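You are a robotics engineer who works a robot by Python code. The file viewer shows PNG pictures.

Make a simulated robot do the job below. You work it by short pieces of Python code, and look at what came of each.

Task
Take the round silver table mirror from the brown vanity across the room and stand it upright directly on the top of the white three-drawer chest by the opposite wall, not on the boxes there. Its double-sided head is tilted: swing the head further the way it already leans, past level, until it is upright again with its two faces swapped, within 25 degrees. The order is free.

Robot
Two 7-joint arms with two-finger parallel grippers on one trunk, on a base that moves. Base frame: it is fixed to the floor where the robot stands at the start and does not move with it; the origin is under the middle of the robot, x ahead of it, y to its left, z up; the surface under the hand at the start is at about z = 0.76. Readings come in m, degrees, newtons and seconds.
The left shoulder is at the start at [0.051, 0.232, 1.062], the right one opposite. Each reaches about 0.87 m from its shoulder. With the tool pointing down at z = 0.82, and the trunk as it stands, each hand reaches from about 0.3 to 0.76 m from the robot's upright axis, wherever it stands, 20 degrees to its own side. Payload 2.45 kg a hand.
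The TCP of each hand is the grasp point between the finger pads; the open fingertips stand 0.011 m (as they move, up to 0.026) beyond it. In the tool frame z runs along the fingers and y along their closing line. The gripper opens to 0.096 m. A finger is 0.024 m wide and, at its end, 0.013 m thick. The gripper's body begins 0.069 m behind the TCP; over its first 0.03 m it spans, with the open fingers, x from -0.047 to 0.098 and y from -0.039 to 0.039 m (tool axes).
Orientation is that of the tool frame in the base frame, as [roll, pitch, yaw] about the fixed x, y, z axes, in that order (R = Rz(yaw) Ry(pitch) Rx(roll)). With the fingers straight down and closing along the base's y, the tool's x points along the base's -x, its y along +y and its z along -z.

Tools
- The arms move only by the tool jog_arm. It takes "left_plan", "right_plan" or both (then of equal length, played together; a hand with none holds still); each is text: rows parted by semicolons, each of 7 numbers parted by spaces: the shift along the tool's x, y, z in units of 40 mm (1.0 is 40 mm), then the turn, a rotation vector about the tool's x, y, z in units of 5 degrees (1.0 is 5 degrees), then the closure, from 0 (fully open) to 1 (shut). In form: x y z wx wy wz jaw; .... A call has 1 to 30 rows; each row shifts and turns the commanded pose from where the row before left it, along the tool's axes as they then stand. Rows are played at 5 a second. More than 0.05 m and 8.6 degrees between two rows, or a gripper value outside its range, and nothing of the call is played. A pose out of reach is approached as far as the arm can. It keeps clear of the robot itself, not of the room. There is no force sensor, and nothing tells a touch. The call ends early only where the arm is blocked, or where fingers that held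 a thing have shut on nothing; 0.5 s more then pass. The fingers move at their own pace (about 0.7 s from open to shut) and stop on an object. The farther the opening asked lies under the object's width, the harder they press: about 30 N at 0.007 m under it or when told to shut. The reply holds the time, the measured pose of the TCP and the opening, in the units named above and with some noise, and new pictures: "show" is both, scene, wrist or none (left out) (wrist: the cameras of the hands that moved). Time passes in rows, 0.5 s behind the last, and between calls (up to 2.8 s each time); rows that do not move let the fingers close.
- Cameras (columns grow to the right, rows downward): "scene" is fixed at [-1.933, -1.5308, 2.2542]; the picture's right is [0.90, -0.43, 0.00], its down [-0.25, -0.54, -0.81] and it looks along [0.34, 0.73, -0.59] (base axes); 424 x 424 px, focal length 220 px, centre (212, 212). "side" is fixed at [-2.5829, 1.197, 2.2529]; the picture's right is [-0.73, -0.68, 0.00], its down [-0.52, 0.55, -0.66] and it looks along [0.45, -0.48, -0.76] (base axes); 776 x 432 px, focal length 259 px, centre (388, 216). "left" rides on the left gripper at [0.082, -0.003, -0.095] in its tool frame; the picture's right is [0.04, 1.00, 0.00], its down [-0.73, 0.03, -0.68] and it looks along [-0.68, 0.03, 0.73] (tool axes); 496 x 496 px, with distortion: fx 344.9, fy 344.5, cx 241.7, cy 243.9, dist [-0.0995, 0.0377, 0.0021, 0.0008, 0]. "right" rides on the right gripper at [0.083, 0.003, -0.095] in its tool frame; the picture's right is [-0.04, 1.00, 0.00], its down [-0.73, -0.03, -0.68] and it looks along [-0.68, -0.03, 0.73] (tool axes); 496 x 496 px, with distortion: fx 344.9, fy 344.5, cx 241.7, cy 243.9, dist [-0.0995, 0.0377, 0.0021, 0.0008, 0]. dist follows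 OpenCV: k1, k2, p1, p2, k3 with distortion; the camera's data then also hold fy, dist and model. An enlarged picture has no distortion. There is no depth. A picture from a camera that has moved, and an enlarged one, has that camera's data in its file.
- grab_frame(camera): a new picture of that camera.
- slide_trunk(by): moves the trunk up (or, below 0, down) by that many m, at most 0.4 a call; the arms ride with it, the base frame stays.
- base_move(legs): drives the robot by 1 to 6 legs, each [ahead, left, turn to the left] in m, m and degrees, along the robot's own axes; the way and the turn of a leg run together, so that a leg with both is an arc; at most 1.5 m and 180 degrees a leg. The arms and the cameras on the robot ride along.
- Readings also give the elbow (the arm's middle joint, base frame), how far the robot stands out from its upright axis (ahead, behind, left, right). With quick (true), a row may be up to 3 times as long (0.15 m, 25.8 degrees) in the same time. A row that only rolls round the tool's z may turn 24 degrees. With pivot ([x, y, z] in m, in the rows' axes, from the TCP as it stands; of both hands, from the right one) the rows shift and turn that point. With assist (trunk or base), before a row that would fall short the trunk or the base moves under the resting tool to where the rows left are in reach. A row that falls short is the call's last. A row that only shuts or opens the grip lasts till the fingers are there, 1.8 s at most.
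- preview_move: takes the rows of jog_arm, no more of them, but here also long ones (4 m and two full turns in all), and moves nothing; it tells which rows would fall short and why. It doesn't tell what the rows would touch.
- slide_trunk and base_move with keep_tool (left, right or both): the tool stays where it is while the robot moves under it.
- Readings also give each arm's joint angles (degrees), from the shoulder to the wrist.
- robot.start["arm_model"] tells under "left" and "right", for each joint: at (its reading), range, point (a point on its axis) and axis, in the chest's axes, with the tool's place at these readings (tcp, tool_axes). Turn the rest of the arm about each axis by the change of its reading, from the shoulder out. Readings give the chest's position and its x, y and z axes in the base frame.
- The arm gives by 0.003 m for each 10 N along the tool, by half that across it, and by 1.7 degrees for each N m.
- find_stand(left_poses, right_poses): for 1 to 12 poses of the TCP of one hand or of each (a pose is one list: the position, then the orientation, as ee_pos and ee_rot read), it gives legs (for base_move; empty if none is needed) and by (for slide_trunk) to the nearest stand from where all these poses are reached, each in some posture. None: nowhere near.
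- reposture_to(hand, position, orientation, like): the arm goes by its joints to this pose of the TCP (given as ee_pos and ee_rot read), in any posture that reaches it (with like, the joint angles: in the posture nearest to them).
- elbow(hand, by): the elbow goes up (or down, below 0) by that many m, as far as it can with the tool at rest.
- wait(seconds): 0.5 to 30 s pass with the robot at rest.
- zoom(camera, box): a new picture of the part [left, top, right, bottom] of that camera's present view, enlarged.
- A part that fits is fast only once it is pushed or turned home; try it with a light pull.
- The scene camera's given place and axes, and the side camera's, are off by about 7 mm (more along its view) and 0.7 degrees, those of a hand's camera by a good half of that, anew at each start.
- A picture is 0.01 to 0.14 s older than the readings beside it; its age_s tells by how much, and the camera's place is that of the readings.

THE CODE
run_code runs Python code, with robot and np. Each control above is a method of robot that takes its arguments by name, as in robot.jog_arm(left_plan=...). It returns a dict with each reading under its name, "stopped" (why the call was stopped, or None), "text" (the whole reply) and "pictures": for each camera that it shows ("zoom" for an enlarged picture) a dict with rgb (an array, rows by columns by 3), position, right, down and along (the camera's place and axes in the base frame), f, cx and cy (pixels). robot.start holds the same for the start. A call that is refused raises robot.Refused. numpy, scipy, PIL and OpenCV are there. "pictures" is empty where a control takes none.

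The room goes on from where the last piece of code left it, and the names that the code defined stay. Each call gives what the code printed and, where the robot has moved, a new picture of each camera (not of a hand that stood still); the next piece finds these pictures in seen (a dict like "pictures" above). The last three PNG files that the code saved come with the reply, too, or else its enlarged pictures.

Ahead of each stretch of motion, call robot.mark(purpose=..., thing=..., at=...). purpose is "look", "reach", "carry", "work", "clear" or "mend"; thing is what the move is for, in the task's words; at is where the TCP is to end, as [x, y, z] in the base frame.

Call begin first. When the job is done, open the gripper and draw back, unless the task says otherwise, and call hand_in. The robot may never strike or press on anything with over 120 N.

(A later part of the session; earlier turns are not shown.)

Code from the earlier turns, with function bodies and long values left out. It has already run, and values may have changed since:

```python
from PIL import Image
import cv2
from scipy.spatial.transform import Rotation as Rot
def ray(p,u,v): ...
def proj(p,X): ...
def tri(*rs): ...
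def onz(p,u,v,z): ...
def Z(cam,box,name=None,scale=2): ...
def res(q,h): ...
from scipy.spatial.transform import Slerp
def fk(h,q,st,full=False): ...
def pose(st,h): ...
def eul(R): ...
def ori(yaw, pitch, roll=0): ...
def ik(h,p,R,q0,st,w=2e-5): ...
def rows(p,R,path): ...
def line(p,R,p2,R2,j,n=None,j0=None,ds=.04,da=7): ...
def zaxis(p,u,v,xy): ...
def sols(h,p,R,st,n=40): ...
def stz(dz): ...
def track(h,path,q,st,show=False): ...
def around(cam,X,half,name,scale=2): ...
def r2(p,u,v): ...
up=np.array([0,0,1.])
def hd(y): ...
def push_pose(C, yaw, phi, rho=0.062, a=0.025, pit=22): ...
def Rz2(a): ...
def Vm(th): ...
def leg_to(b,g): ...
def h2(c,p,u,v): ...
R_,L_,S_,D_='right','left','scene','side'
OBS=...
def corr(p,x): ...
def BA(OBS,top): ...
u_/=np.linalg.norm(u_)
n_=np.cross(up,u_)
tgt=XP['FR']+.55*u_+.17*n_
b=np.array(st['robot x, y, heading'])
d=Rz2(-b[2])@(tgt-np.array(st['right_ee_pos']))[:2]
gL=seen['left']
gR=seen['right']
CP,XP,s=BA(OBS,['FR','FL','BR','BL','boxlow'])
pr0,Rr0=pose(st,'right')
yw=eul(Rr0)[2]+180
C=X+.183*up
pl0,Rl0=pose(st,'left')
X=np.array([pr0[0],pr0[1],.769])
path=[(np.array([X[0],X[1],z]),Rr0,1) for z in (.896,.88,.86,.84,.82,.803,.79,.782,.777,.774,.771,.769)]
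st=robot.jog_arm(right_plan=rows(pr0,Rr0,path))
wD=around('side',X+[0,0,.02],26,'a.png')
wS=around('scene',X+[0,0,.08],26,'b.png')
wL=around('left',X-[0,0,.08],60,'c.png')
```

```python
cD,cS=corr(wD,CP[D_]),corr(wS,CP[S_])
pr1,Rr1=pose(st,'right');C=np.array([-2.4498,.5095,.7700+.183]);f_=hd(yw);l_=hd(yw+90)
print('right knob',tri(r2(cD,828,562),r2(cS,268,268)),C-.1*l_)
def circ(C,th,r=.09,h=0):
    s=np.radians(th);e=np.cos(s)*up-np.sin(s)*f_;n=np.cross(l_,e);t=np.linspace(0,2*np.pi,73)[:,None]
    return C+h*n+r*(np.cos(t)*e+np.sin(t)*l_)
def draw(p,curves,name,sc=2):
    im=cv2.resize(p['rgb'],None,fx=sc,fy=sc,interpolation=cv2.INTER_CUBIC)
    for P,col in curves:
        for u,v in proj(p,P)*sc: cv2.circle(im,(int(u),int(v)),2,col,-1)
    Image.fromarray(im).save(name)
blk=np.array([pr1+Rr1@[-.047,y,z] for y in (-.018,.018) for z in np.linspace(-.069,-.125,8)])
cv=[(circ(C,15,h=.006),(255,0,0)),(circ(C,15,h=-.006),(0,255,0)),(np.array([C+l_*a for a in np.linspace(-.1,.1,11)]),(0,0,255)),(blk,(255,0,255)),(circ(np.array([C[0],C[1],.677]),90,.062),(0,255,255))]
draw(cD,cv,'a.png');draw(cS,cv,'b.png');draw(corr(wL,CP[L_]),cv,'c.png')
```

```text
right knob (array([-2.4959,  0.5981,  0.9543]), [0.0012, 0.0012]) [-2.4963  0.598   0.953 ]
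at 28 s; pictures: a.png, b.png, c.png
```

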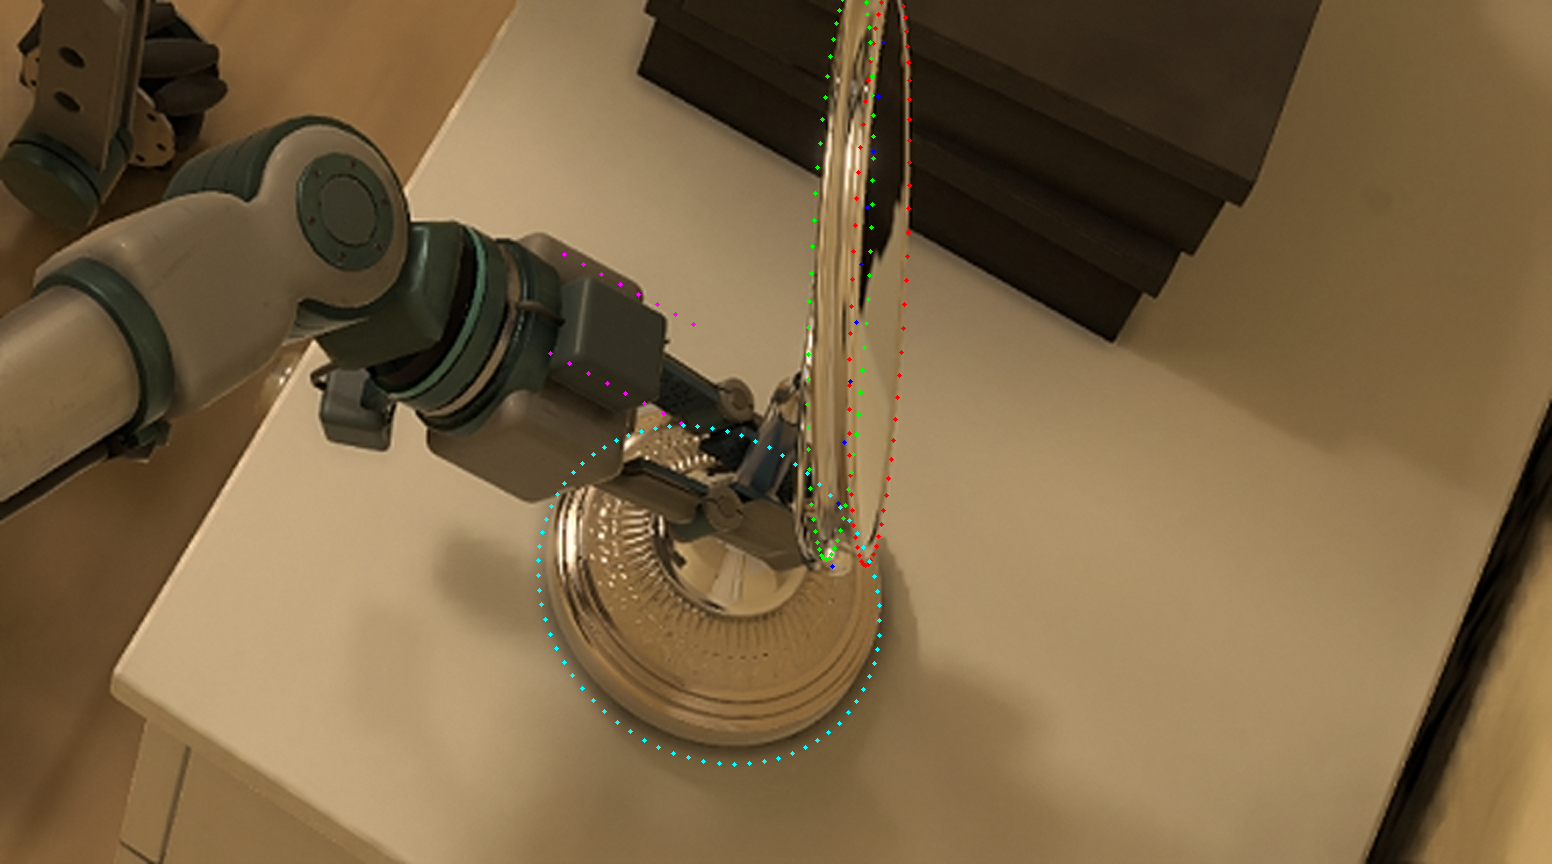

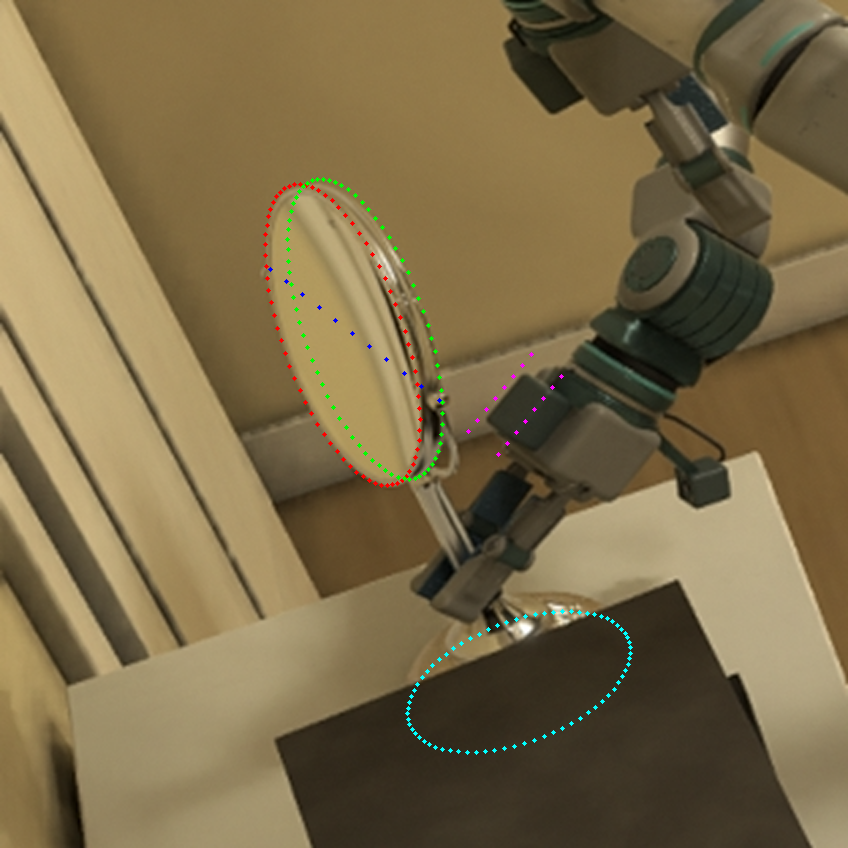

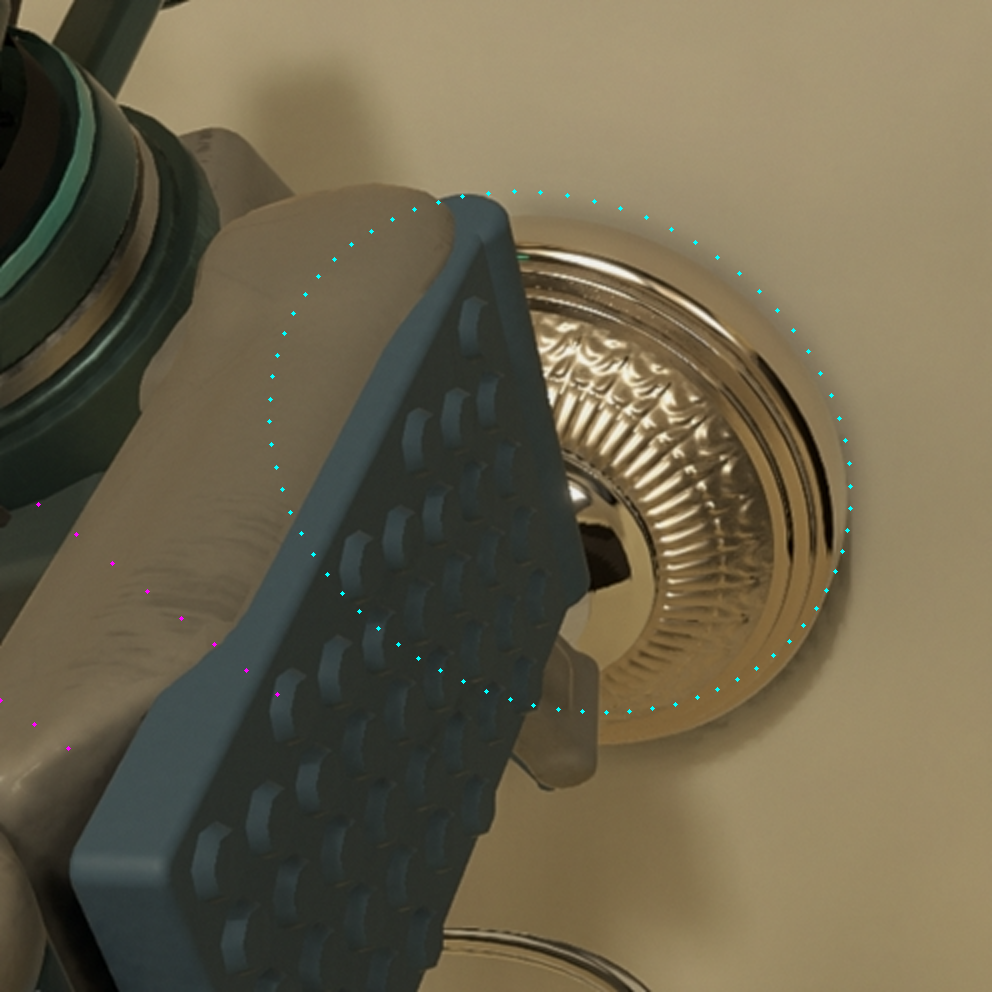

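```python
def shift(a,b,box):
    x0,y0,x1,y1=box;g=lambda p:cv2.GaussianBlur(cv2.cvtColor(p['rgb'],cv2.COLOR_RGB2GRAY).astype(np.float32),(0,0),1)[y0:y1,x0:x1]
    W=np.eye(2,3,dtype=np.float32);cc,W=cv2.findTransformECC(g(a),g(b),W,cv2.MOTION_TRANSLATION,(3,100,1e-5),None,1);return W[:,2],cc
X2=X-[0,0,.004]
st=robot.jog_arm(right_plan=rows(X,Rr0,line(X,Rr0,X2,Rr0,1,n=2)));print(st['stopped'],st['right_ee_pos'],st['right_ee_rot'])
wS2=around('scene',X+[0,0,.08],26,'b.png');wL2=around('left',X-[0,0,.08],60,'c.png')
print('head moved',shift(wS,wS2,(125,85,235,250)),'4 mm would be',proj(wS,C-[0,0,.004])-proj(wS,C))
print('hand moved',shift(wS,wS2,(240,180,340,260)))
print('foot',shift(wL,wL2,(300,130,430,360)),wL['cx'],wL2['cx'],wL['cy'],wL2['cy'],proj(wL,X-[0,0,.084])-proj(wL,X-[0,0,.08]))
```

```text
None [-2.4485, 0.5091, 0.77] [179.8, 60.1, 27.8]
head moved (array([ 1.6643, -0.3367], dtype=float32), 0.9842134209887705) 4 mm would be [[1.3199 2.6993]]
hand moved (array([0.6555, 0.1067], dtype=float32), 0.9976277969663162)
foot (array([3.2784, 0.2923], dtype=float32), 0.6409827502110772) 713.0 713.1 322.1 314.2 [[ 2.6845 -4.1095]]
at 29 s; pictures: scene, side, b.png, c.png
```

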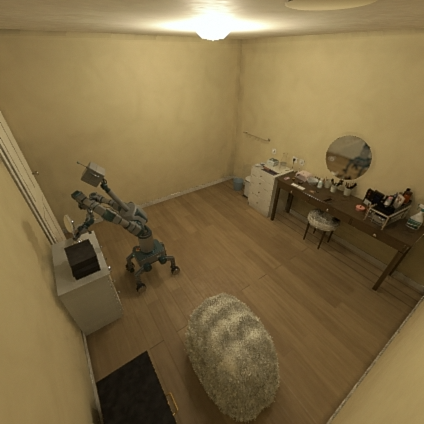

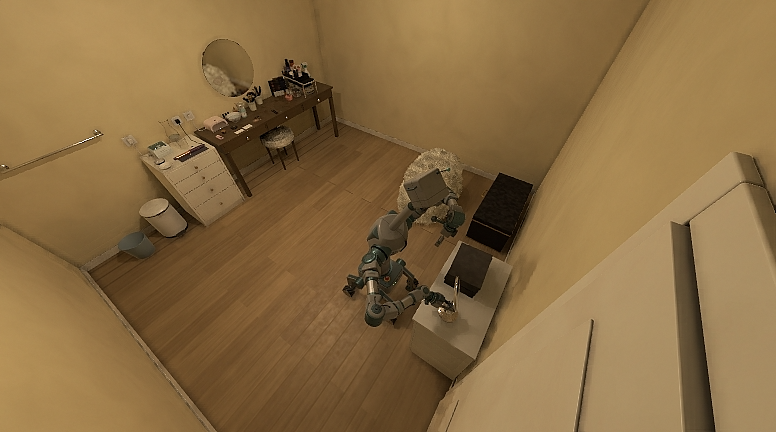

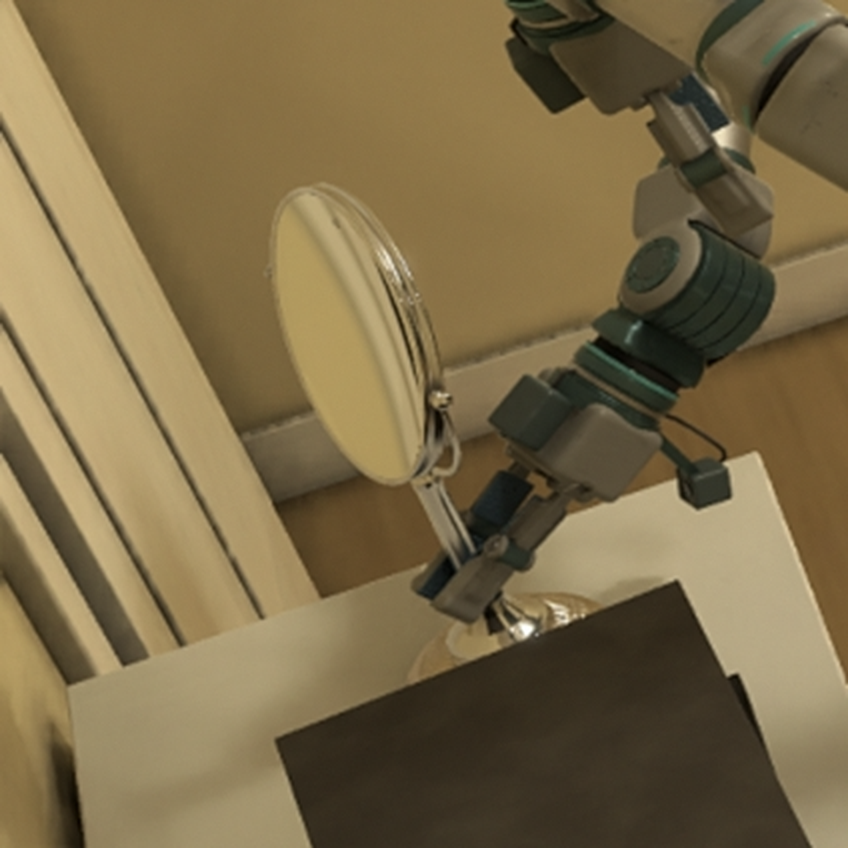

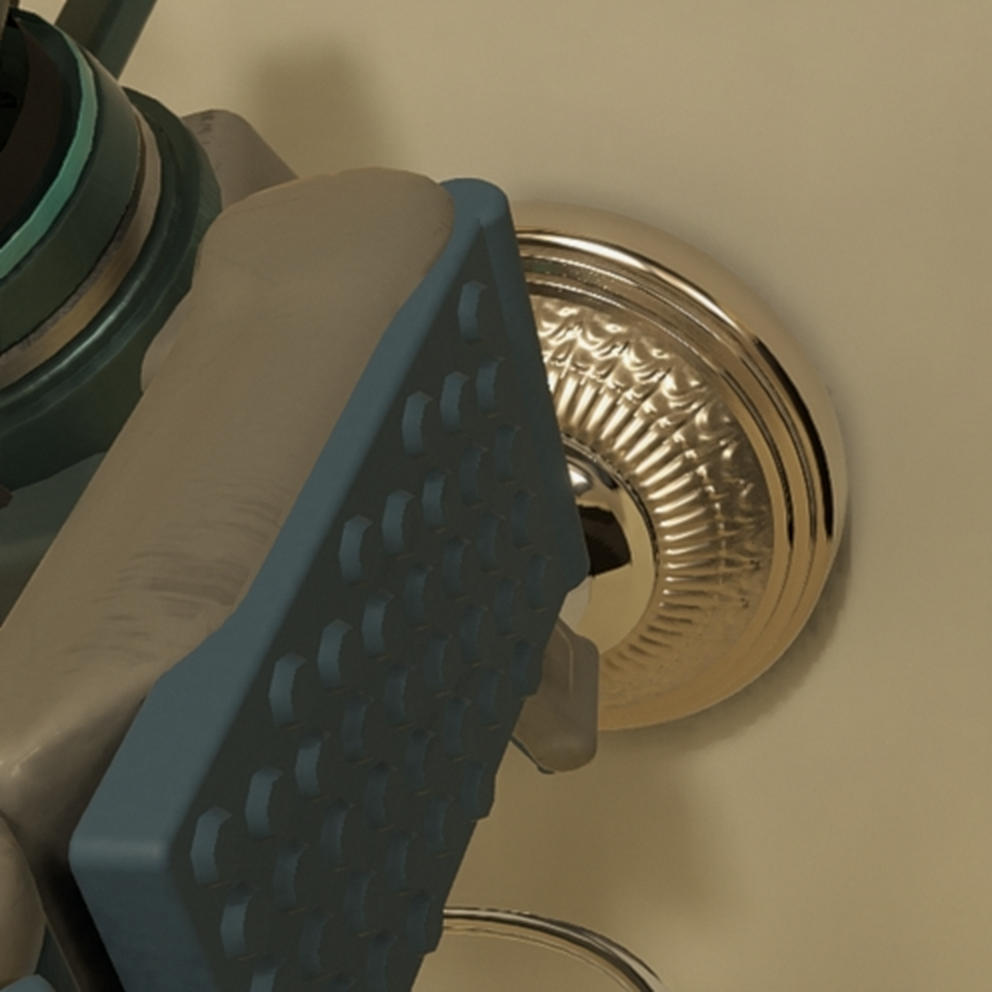

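```python
pr1,Rr1=pose(st,'right');C=np.array([-2.4478,.5105,.954])
def boxpts(x,y,z,s=.004):
    g=[np.linspace(a,b,max(2,int((b-a)/s)+1)) for a,b in (x,y,z)];return np.array(np.meshgrid(*g)).reshape(3,-1).T
FING=boxpts((-.012,.012),(-.013,.013),(-.012,.026),.002)
REST=np.vstack([boxpts((-.013,.013),(-.025,.025),(-.04,-.012)),boxpts((-.013,.013),(-.032,.032),(-.07,-.04)),boxpts((-.028,.028),(-.039,.039),(-.13,-.069),.006),boxpts((-.047,-.028),(-.02,.02),(-.125,-.075),.006),boxpts((.065,.105),(-.018,.018),(-.125,-.08),.006),boxpts((-.042,.042),(-.042,.042),(-.25,-.13),.01)])
from scipy.spatial import cKDTree
RH=cKDTree(pr1+np.vstack([FING,REST])@Rr1.T)
t=np.linspace(0,np.pi,80)[:,None];YK=cKDTree(np.vstack([C+.096*(np.cos(t)*l_-np.sin(t)*up),C+np.linspace(.09,.106,5)[:,None]*l_]))
def dhead(P,th):
    s=np.radians(th);e=np.cos(s)*up-np.sin(s)*f_;n=np.cross(l_,e);D=P-C
    a=np.hypot(D@e,D@l_)-.09;b=np.abs(D@n)-.0065
    return (np.hypot(np.maximum(a,0),np.maximum(b,0))+np.minimum(np.maximum(a,b),0)).min()
def pp2(phi,rho=.062,a=.025,pit=35,yend=38):
    s=np.radians(phi);tip=C+a*l_+rho*(np.cos(s)*up-np.sin(s)*f_)
    R=ori(yw-90+yend*np.clip(phi/163,0,1),pit,-90);return tip-.024*R[:,2],R,1.0
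def sim(path,th=15):
    for p,R,j in path:
        F=p+FING@R.T;B=p+REST@R.T
        while dhead(F,th)<0: th+=.5
        print(p.round(3),'head',th,'tip-head %.3f rest-head %.3f yoke %.3f right hand %.3f low z %.3f'%(dhead(F,th),dhead(B,th),YK.query(np.vstack([F,B]))[0].min(),RH.query(np.vstack([F,B]))[0].min(),B[:,2].min()))
pl0,Rl0=pose(st,'left')
s0=pp2(-18)
# curved way in: to the side of the head, then along the fingers to behind its upper half
P1=s0[0]-.13*s0[1][:,2]+.02*f_;sl=Slerp([0,1],Rot.from_matrix([Rl0,s0[1]]))
reach=[]
for s in np.linspace(0,1,15)[1:]:
    k=1-(1-s)**1.4
    reach.append(((1-k)**2*pl0+2*k*(1-k)*P1+k*k*s0[0],sl(min(1,s/.8)).as_matrix(),min(1,s/.5)))
sw=[pp2(ph) for ph in np.linspace(-18,161,15)[1:]]
sim(reach+sw)
track('left',reach+sw,np.array(st['left_joint angles']),st,True)
print(robot.preview_move(left_plan=rows(pl0,Rl0,reach+sw))['text'])
```

```text
[-2.257  0.366  1.097] head 15 tip-head 0.165 rest-head 0.173 yoke 0.180 right hand 0.231 low z 1.104
[-2.289  0.368  1.096] head 15 tip-head 0.138 rest-head 0.152 yoke 0.157 right hand 0.228 low z 1.101
[-2.317  0.371  1.093] head 15 tip-head 0.116 rest-head 0.136 yoke 0.138 right hand 0.225 low z 1.097
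[-2.342  0.376  1.089] head 15 tip-head 0.097 rest-head 0.122 yoke 0.123 right hand 0.222 low z 1.091
[-2.363  0.383  1.084] head 15 tip-head 0.080 rest-head 0.110 yoke 0.110 right hand 0.218 low z 1.084
[-2.382  0.391  1.079] head 15 tip-head 0.066 rest-head 0.101 yoke 0.099 right hand 0.214 low z 1.076
[-2.397  0.4    1.072] head 15 tip-head 0.054 rest-head 0.090 yoke 0.090 right hand 0.206 low z 1.067
[-2.41   0.409  1.065] head 15 tip-head 0.041 rest-head 0.079 yoke 0.083 right hand 0.198 low z 1.058
[-2.42   0.419  1.058] head 15 tip-head 0.028 rest-head 0.065 yoke 0.076 right hand 0.190 low z 1.049
[-2.428  0.43   1.05 ] head 15 tip-head 0.020 rest-head 0.050 yoke 0.073 right hand 0.183 low z 1.039
[-2.435  0.44   1.043] head 15 tip-head 0.019 rest-head 0.035 yoke 0.072 right hand 0.175 low z 1.030
[-2.439  0.449  1.036] head 15 tip-head 0.017 rest-head 0.024 yoke 0.069 right hand 0.167 low z 1.023
[-2.442  0.457  1.03 ] head 15 tip-head 0.014 rest-head 0.017 yoke 0.065 right hand 0.161 low z 1.017
[-2.444  0.462  1.027] head 15 tip-head 0.013 rest-head 0.015 yoke 0.063 right hand 0.157 low z 1.013
[-2.432  0.468  1.03 ] head 15 tip-head 0.000 rest-head 0.003 yoke 0.065 right hand 0.152 low z 1.016
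[-2.419  0.475  1.029] head 29.5 tip-head 0.000 rest-head 0.006 yoke 0.065 right hand 0.146 low z 1.016
[-2.407  0.482  1.026] head 43.0 tip-head 0.000 rest-head 0.008 yoke 0.063 right hand 0.137 low z 1.012
[-2.395  0.488  1.02 ] head 55.5 tip-head 0.000 rest-head 0.011 yoke 0.062 right hand 0.127 low z 1.006
[-2.385  0.494  1.011] head 67.5 tip-head 0.000 rest-head 0.013 yoke 0.062 right hand 0.115 low z 0.997
[-2.376  0.498  1.   ] head 78.5 tip-head 0.000 rest-head 0.014 yoke 0.063 right hand 0.102 low z 0.986
[-2.37   0.502  0.987] head 89.0 tip-head 0.000 rest-head 0.013 yoke 0.065 right hand 0.088 low z 0.974
[-2.367  0.504  0.974] head 103.5 tip-head 0.000 rest-head 0.015 yoke 0.067 right hand 0.075 low z 0.960
[-2.367  0.504  0.96 ] head 117.0 tip-head 0.000 rest-head 0.018 yoke 0.067 right hand 0.062 low z 0.947
[-2.369  0.504  0.947] head 130.0 tip-head 0.000 rest-head 0.020 yoke 0.063 right hand 0.050 low z 0.933
[-2.374  0.502  0.934] head 141.5 tip-head 0.000 rest-head 0.022 yoke 0.056 right hand 0.039 low z 0.921
[-2.381  0.499  0.924] head 153.0 tip-head 0.000 rest-head 0.023 yoke 0.047 right hand 0.028 low z 0.910
[-2.39   0.494  0.915] head 166.0 tip-head 0.000 rest-head 0.020 yoke 0.034 right hand 0.024 low z 0.901
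[-2.4    0.49   0.909] head 182.0 tip-head 0.000 rest-head 0.013 yoke 0.022 right hand 0.025 low z 0.896
[-2.257  0.366  1.097] [ 166.    8. -103.   62.  -28.  113. -117.] 0.0 [-2.08  0.15  1.17]
[-2.289  0.368  1.096] [ 164.    8. -103.   57.  -30.  109. -119.] 0.0 [-2.09  0.15  1.16]
[-2.317  0.371  1.093] [ 162.    7. -103.   54.  -31.  106. -120.] 0.0 [-2.1   0.15  1.15]
[-2.342  0.376  1.089] [ 160.    8. -103.   52.  -32.  101. -121.] 0.0 [-2.11  0.15  1.14]
[-2.363  0.383  1.084] [ 159.    8. -102.   53.  -33.   95. -121.] 0.0 [-2.12  0.14  1.13]
[-2.382  0.391  1.079] [ 157.    9. -101.   54.  -34.   89. -120.] 0.0 [-2.12  0.13  1.13]
[-2.397  0.4    1.072] [ 156.   11. -101.   57.  -34.   81. -119.] 0.0 [-2.12  0.12  1.12]
[-2.41   0.409  1.065] [ 154.   13. -100.   61.  -35.   74. -117.] 0.0 [-2.13  0.11  1.11]
[-2.42   0.419  1.058] [ 153.   15. -100.   66.  -36.   65. -115.] 0.0 [-2.13  0.1   1.11]
[-2.428  0.43   1.05 ] [ 152.   16. -101.   71.  -38.   57. -113.] 0.0 [-2.13  0.09  1.1 ]
[-2.435  0.44   1.043] [ 151.   18. -101.   75.  -39.   48. -111.] 0.0 [-2.13  0.08  1.09]
[-2.439  0.449  1.036] [ 150.   17. -102.   76.  -40.   45. -110.] 0.0 [-2.13  0.09  1.09]
[-2.442  0.457  1.03 ] [ 150.   16. -102.   75.  -40.   45. -110.] 0.0 [-2.14  0.09  1.09]
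[-2.444  0.462  1.027] [ 150.   15. -102.   75.  -40.   44. -110.] 0.0 [-2.14  0.1   1.09]
[-2.432  0.468  1.03 ] [ 151.   15. -102.   77.  -40.   43. -108.] 0.0 [-2.13  0.09  1.1 ]
[-2.419  0.475  1.029] [ 154.   16. -104.   81.  -41.   40. -103.] 0.0 [-2.12  0.09  1.11]
[-2.407  0.482  1.026] [ 158.   16. -108.   86.  -43.   35.  -97.] 0.0 [-2.11  0.1   1.12]
[-2.395  0.488  1.02 ] [ 162.   15. -112.   90.  -45.   31.  -90.] 0.0 [-2.1   0.1   1.14]
[-2.385  0.494  1.011] [ 166.   13. -116.   94.  -46.   26.  -83.] 0.0 [-2.08  0.11  1.16]
[-2.376  0.498  1.   ] [ 170.   11. -119.   98.  -49.   21.  -74.] 0.0 [-2.07  0.13  1.17]
[-2.37   0.502  0.987] [ 170.   11. -119.  101.  -63.   21.  -58.] 0.0 [-2.07  0.13  1.17]
[-2.367  0.504  0.974] [ 170.   10. -118.  104.  -76.   22.  -43.] 0.0 [-2.07  0.13  1.17]
[-2.367  0.504  0.96 ] [ 170.    9. -119.  105.  -86.   22.  -31.] 0.0 [-2.07  0.14  1.17]
[-2.369  0.504  0.947] [ 170.    7. -120.  107.  -94.   24.  -20.] 0.0 [-2.07  0.15  1.17]
[-2.374  0.502  0.934] [ 169.    6. -120.  107. -100.   26.  -12.] 0.0 [-2.08  0.15  1.17]
[-2.381  0.499  0.924] [ 167.    6. -120.  107. -105.   29.   -7.] 0.0 [-2.09  0.16  1.16]
[-2.39   0.494  0.915] [ 166.    5. -120.  106. -107.   32.   -4.] 0.0 [-2.09  0.16  1.16]
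[-2.4    0.49   0.909] [ 165.    4. -120.  105. -108.   34.   -1.] 0.0 [-2.1   0.17  1.15]
every row is in reach
at 29 s; pictures: scene, side
```

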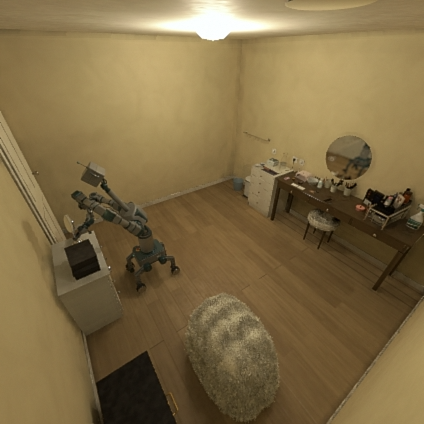

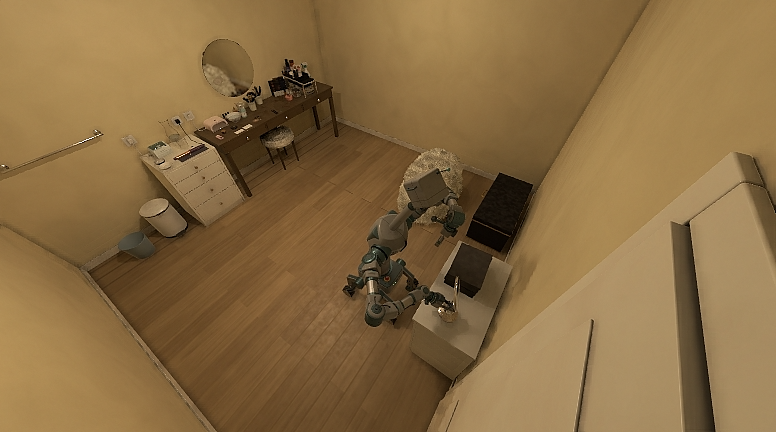

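```python
robot.mark(purpose='reach',thing="the mirror's double-sided head",at=[float(x) for x in s0[0]])
st=robot.jog_arm(left_plan=rows(pl0,Rl0,reach));print(st['stopped'],st['text']);print(s0[0],eul(s0[1]))
wD=around('side',C-[0,0,.03],32,'a.png');wS=around('scene',C-[0,0,.03],26,'b.png')
```

```text
None time: 32.5
left_ee_pos: [-2.4423, 0.4619, 1.0288]
left_ee_rot: [-124.9, -0.3, 27.6]
left_width: 0.0
left_joint angles: [151.1, 15.6, -102.8, 75.8, -38.6, 43.7, -110.3]
left_elbow: [-2.1283, 0.094, 1.0928]
right_ee_pos: [-2.4485, 0.5091, 0.77]
right_ee_rot: [179.8, 60.1, 27.9]
right_width: 0.014
right_joint angles: [-43.0, 125.4, 59.5, 128.7, -151.9, 49.2, -92.9]
right_elbow: [-2.1999, 0.8865, 0.9693]
left joints allow a turn about the tool's z of: [70.0, -310.0]
trunk travel left (down, up): [-0.072, 0.495]
robot x, y, heading: [-1.8078, 0.4499, -170.1]
stands out: [0.654, 0.3, 0.369, 0.573]
chest position: [-1.8992, 0.437, 0.9041]
chest axes: [[-0.8957, -0.1573, -0.4159], [0.1723, -0.985, 0.0014], [-0.4099, -0.0704, 0.9094]]
[-2.444   0.4621  1.0267] [-125.     0.    27.7]
at 32 s; pictures: scene, left, side, a.png, b.png
```

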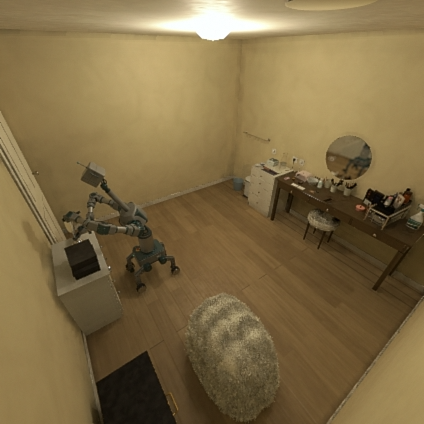

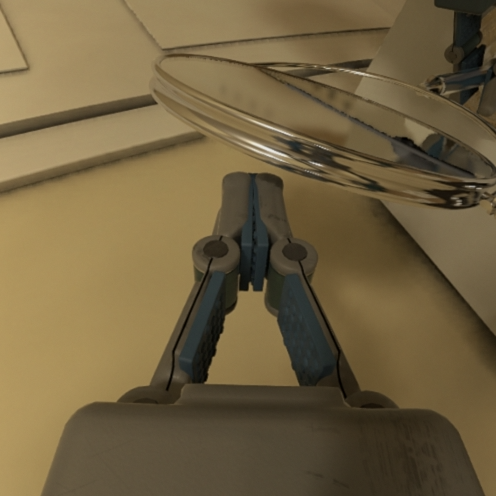

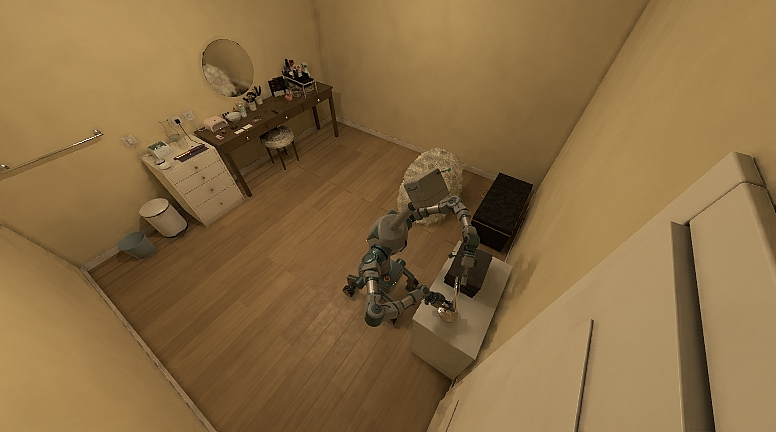

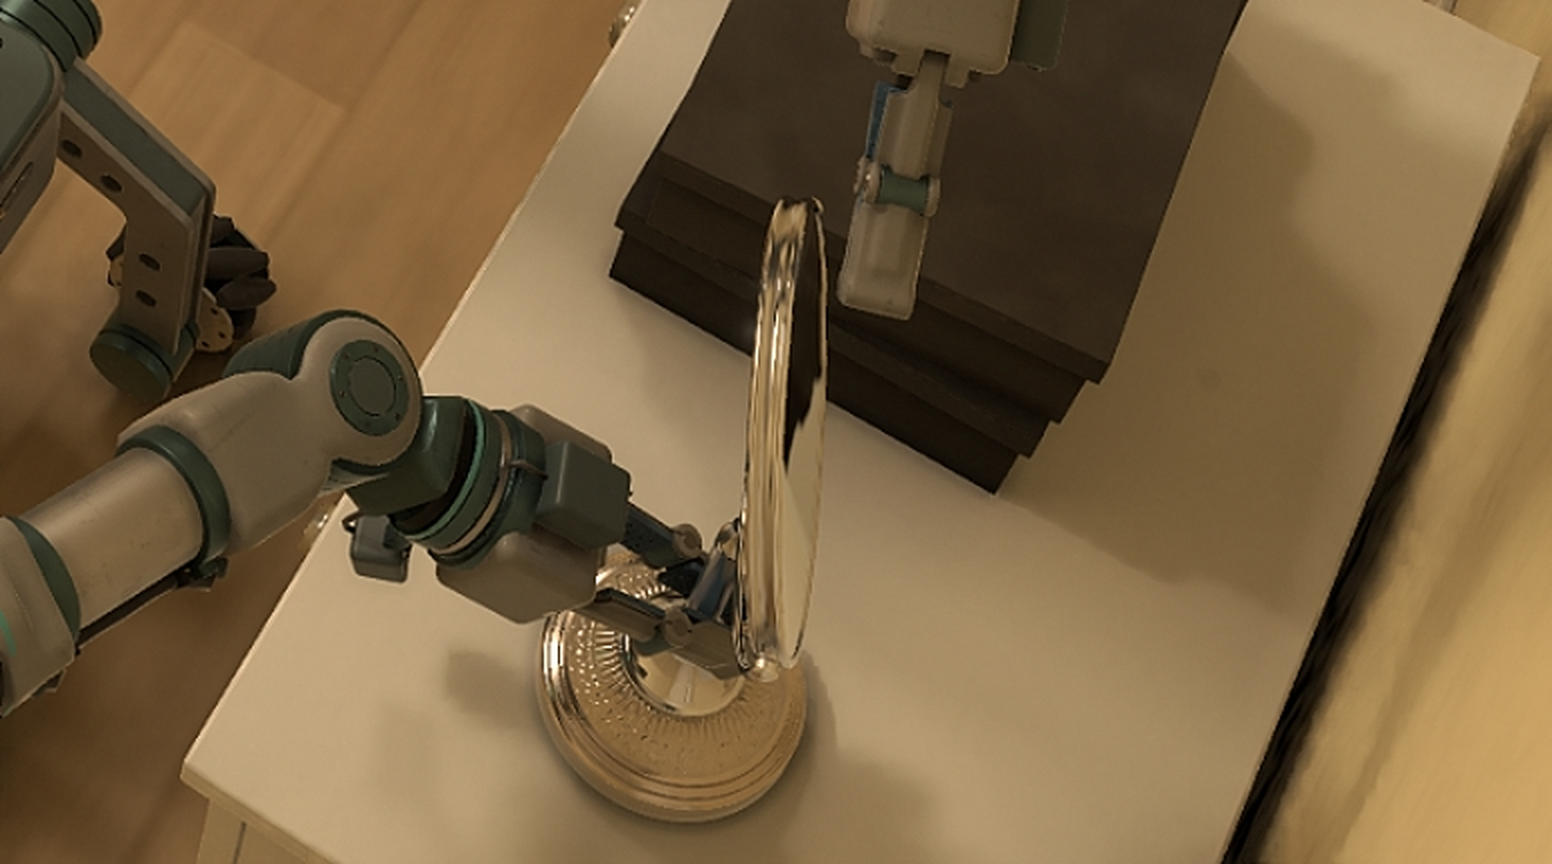

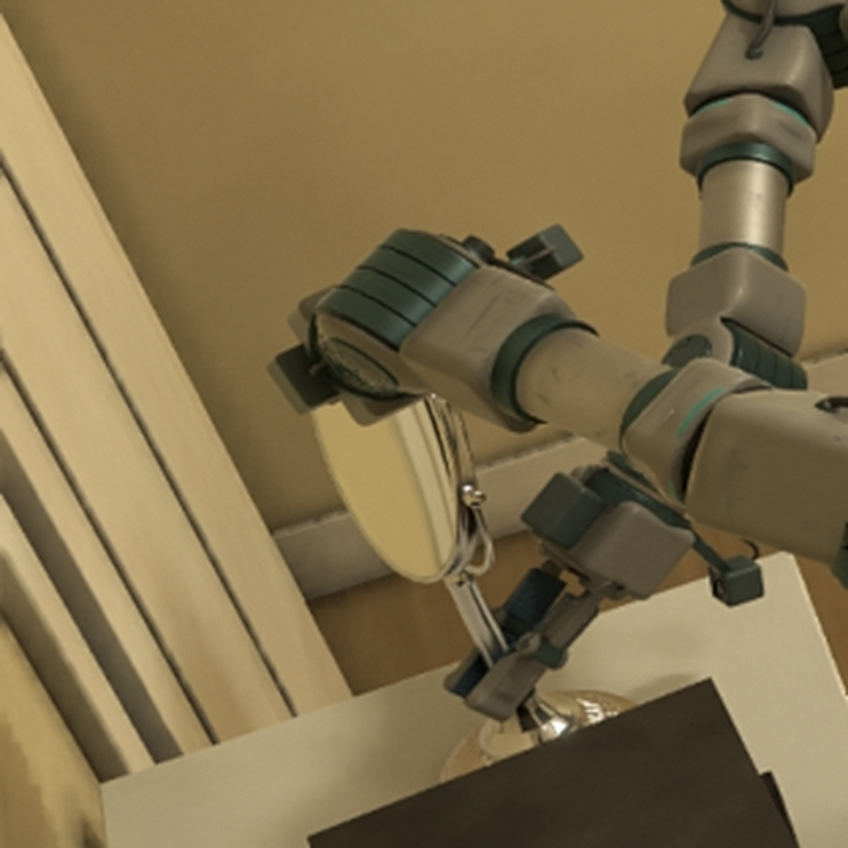

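```python
robot.mark(purpose='work',thing="swing the mirror's double-sided head past level until its faces are swapped",at=[float(x) for x in pp2(158)[0]])
pl1,Rl1=pose(st,'left')
sw1=[pp2(ph) for ph in np.linspace(-18,66,13)[1:]]
st=robot.jog_arm(left_plan=rows(pl1,s0[1],sw1));print(st['stopped'],st['text']);print(sw1[-1][0])
wD=around('side',C-[0,0,.03],32,'a.png');wS=around('scene',C-[0,0,.03],26,'b.png')
def ov(th): return [(circ(C,th,.089,h=.006)[::2],(255,0,0)),(circ(C,th,.089,h=-.006)[::2],(0,255,0)),(np.array([C+l_*a for a in (-.1,.1)]),(0,0,255))]
draw(corr(wD,CP[D_]),ov(80),'a.png');draw(corr(wS,CP[S_]),ov(80),'b.png')
```

```text
None time: 35.4
left_ee_pos: [-2.3718, 0.5011, 0.9912]
left_ee_rot: [-124.7, -0.2, 42.9]
left_width: 0.0
left_joint angles: [169.5, 12.5, -117.0, 100.5, -60.3, 22.4, -62.9]
left_elbow: [-2.0686, 0.1223, 1.1707]
right_ee_pos: [-2.4485, 0.5091, 0.77]
right_ee_rot: [179.8, 60.1, 27.9]
right_width: 0.014
right_joint angles: [-42.8, 125.4, 59.6, 128.7, -151.8, 49.2, -93.0]
right_elbow: [-2.207, 0.8875, 0.9676]
left joints allow a turn about the tool's z of: [120.0, -230.0]
trunk travel left (down, up): [-0.072, 0.495]
robot x, y, heading: [-1.8078, 0.4499, -170.1]
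stands out: [0.654, 0.3, 0.344, 0.573]
chest position: [-1.8992, 0.4365, 0.9028]
chest axes: [[-0.8951, -0.1573, -0.4173], [0.1724, -0.985, 0.0016], [-0.4113, -0.0705, 0.9088]]
[-2.3726  0.5003  0.993 ]
at 35 s; pictures: scene, left, side, a.png, b.png
```

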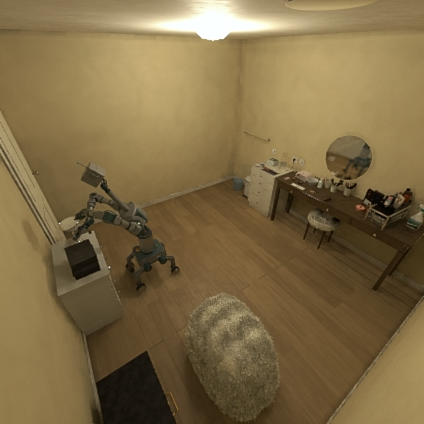

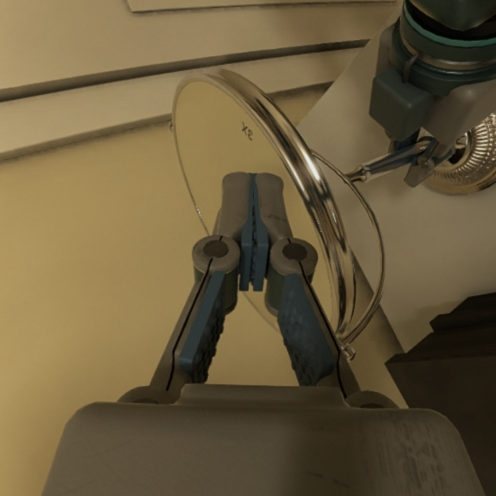

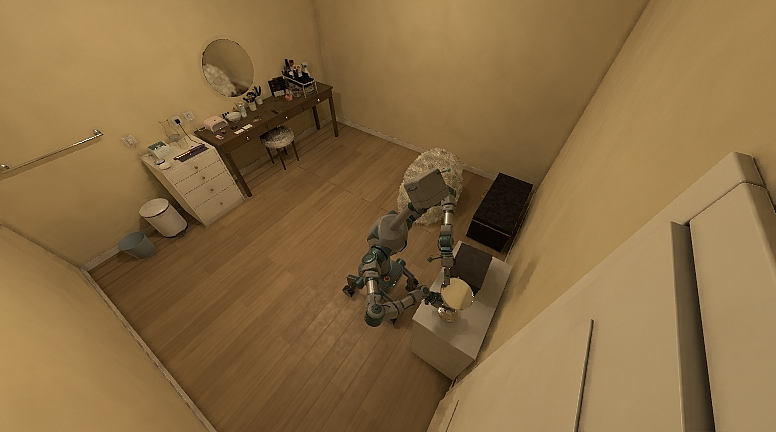

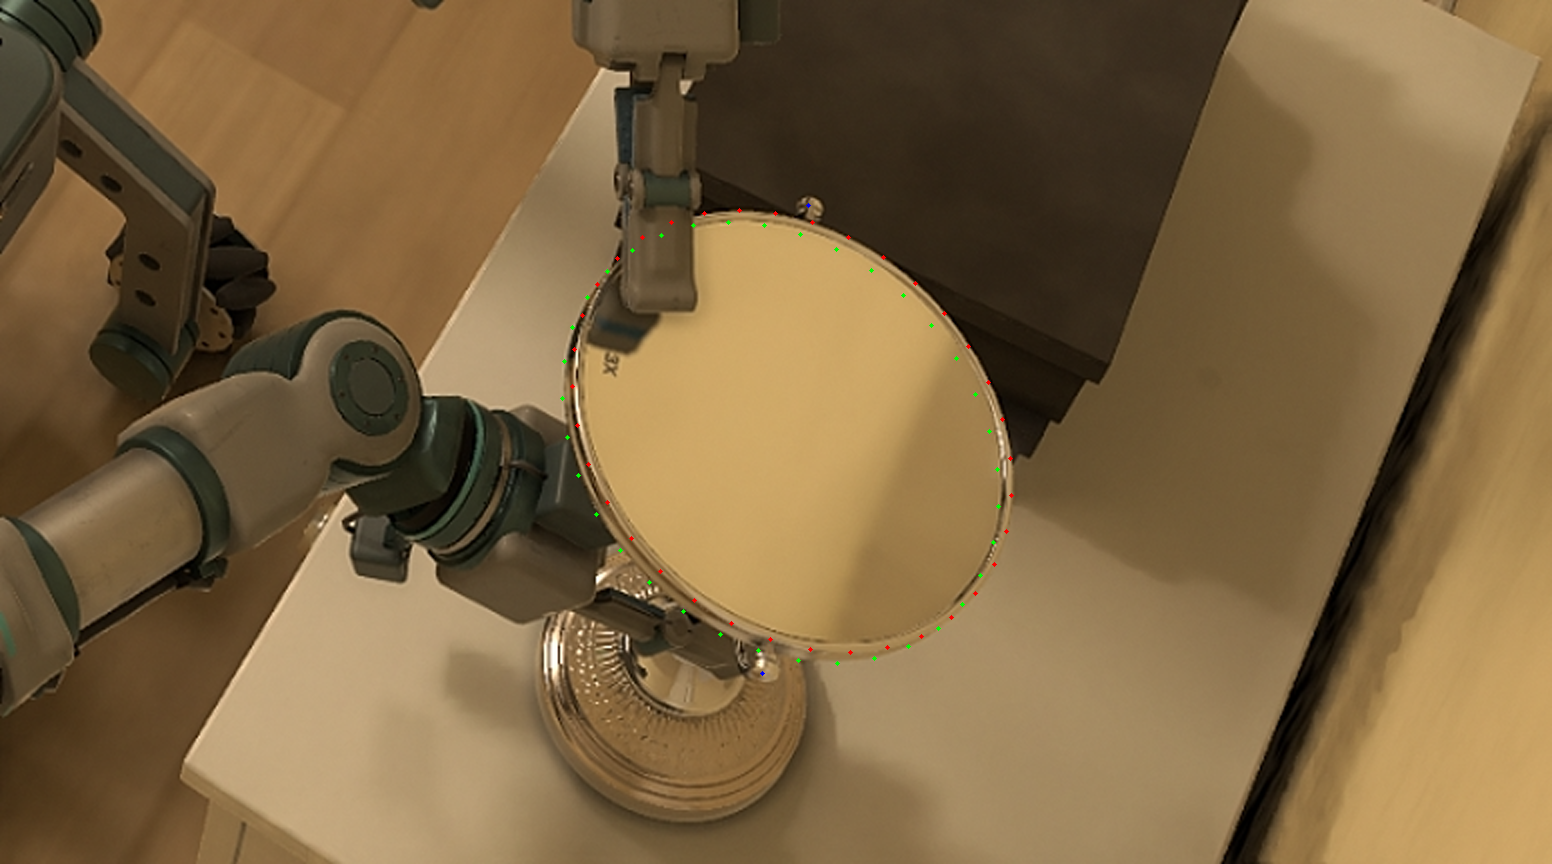

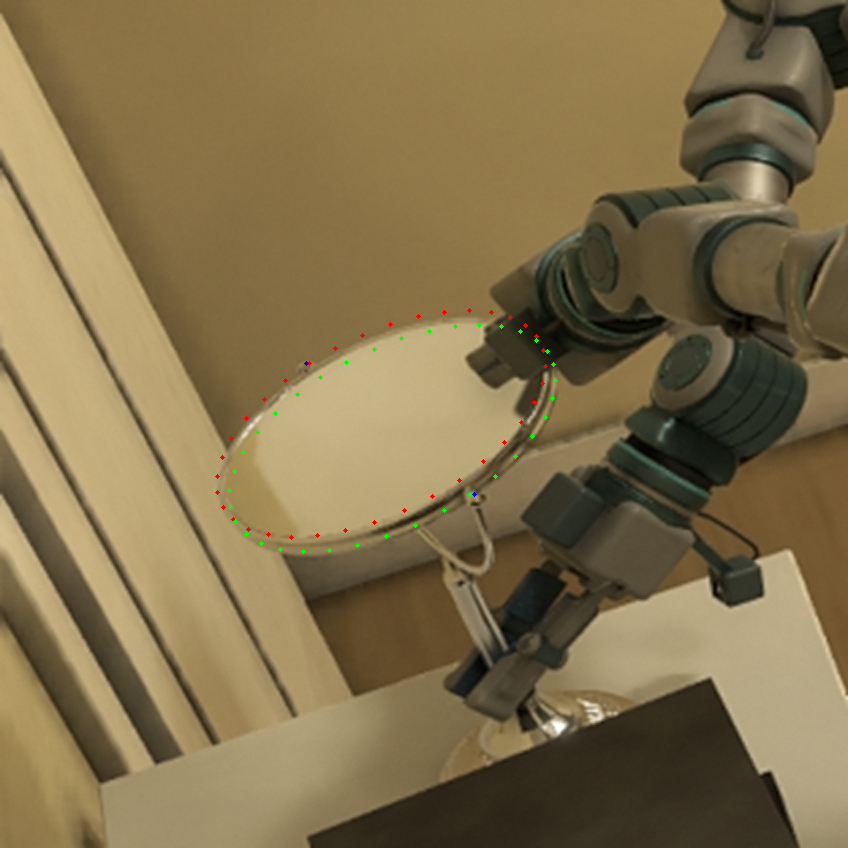

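```python
sw2=[pp2(ph) for ph in list(np.linspace(66,153,12)[1:])+[157,160]]
st=robot.jog_arm(left_plan=rows(sw1[-1][0],sw1[-1][1],sw2));print(st['stopped'],st['text']);print(sw2[-1][0])
wD=around('side',C-[0,0,.03],32,'a.png');wS=around('scene',C-[0,0,.03],26,'b.png')
draw(corr(wD,CP[D_]),ov(180),'a.png');draw(corr(wS,CP[S_]),ov(180),'b.png')
```

```text
None time: 38.5
left_ee_pos: [-2.4003, 0.4892, 0.9089]
left_ee_rot: [-125.0, -0.1, 65.1]
left_width: 0.0
left_joint angles: [157.0, 8.6, -111.0, 105.9, -110.8, 43.6, -6.7]
left_elbow: [-2.1258, 0.1363, 1.1225]
right_ee_pos: [-2.4485, 0.509, 0.77]
right_ee_rot: [179.8, 60.1, 27.9]
right_width: 0.014
right_joint angles: [-43.0, 125.5, 59.6, 128.6, -152.0, 49.2, -92.9]
right_elbow: [-2.207, 0.8875, 0.9676]
left joints allow a turn about the tool's z of: [170.0, -240.0]
trunk travel left (down, up): [-0.072, 0.495]
robot x, y, heading: [-1.8078, 0.4499, -170.1]
stands out: [0.654, 0.3, 0.32, 0.573]
chest position: [-1.8998, 0.4369, 0.9042]
chest axes: [[-0.8959, -0.1576, -0.4155], [0.1724, -0.985, 0.0019], [-0.4095, -0.0699, 0.9096]]
[-2.3996  0.4899  0.9095]
at 39 s; pictures: scene, left, side, a.png, b.png
```

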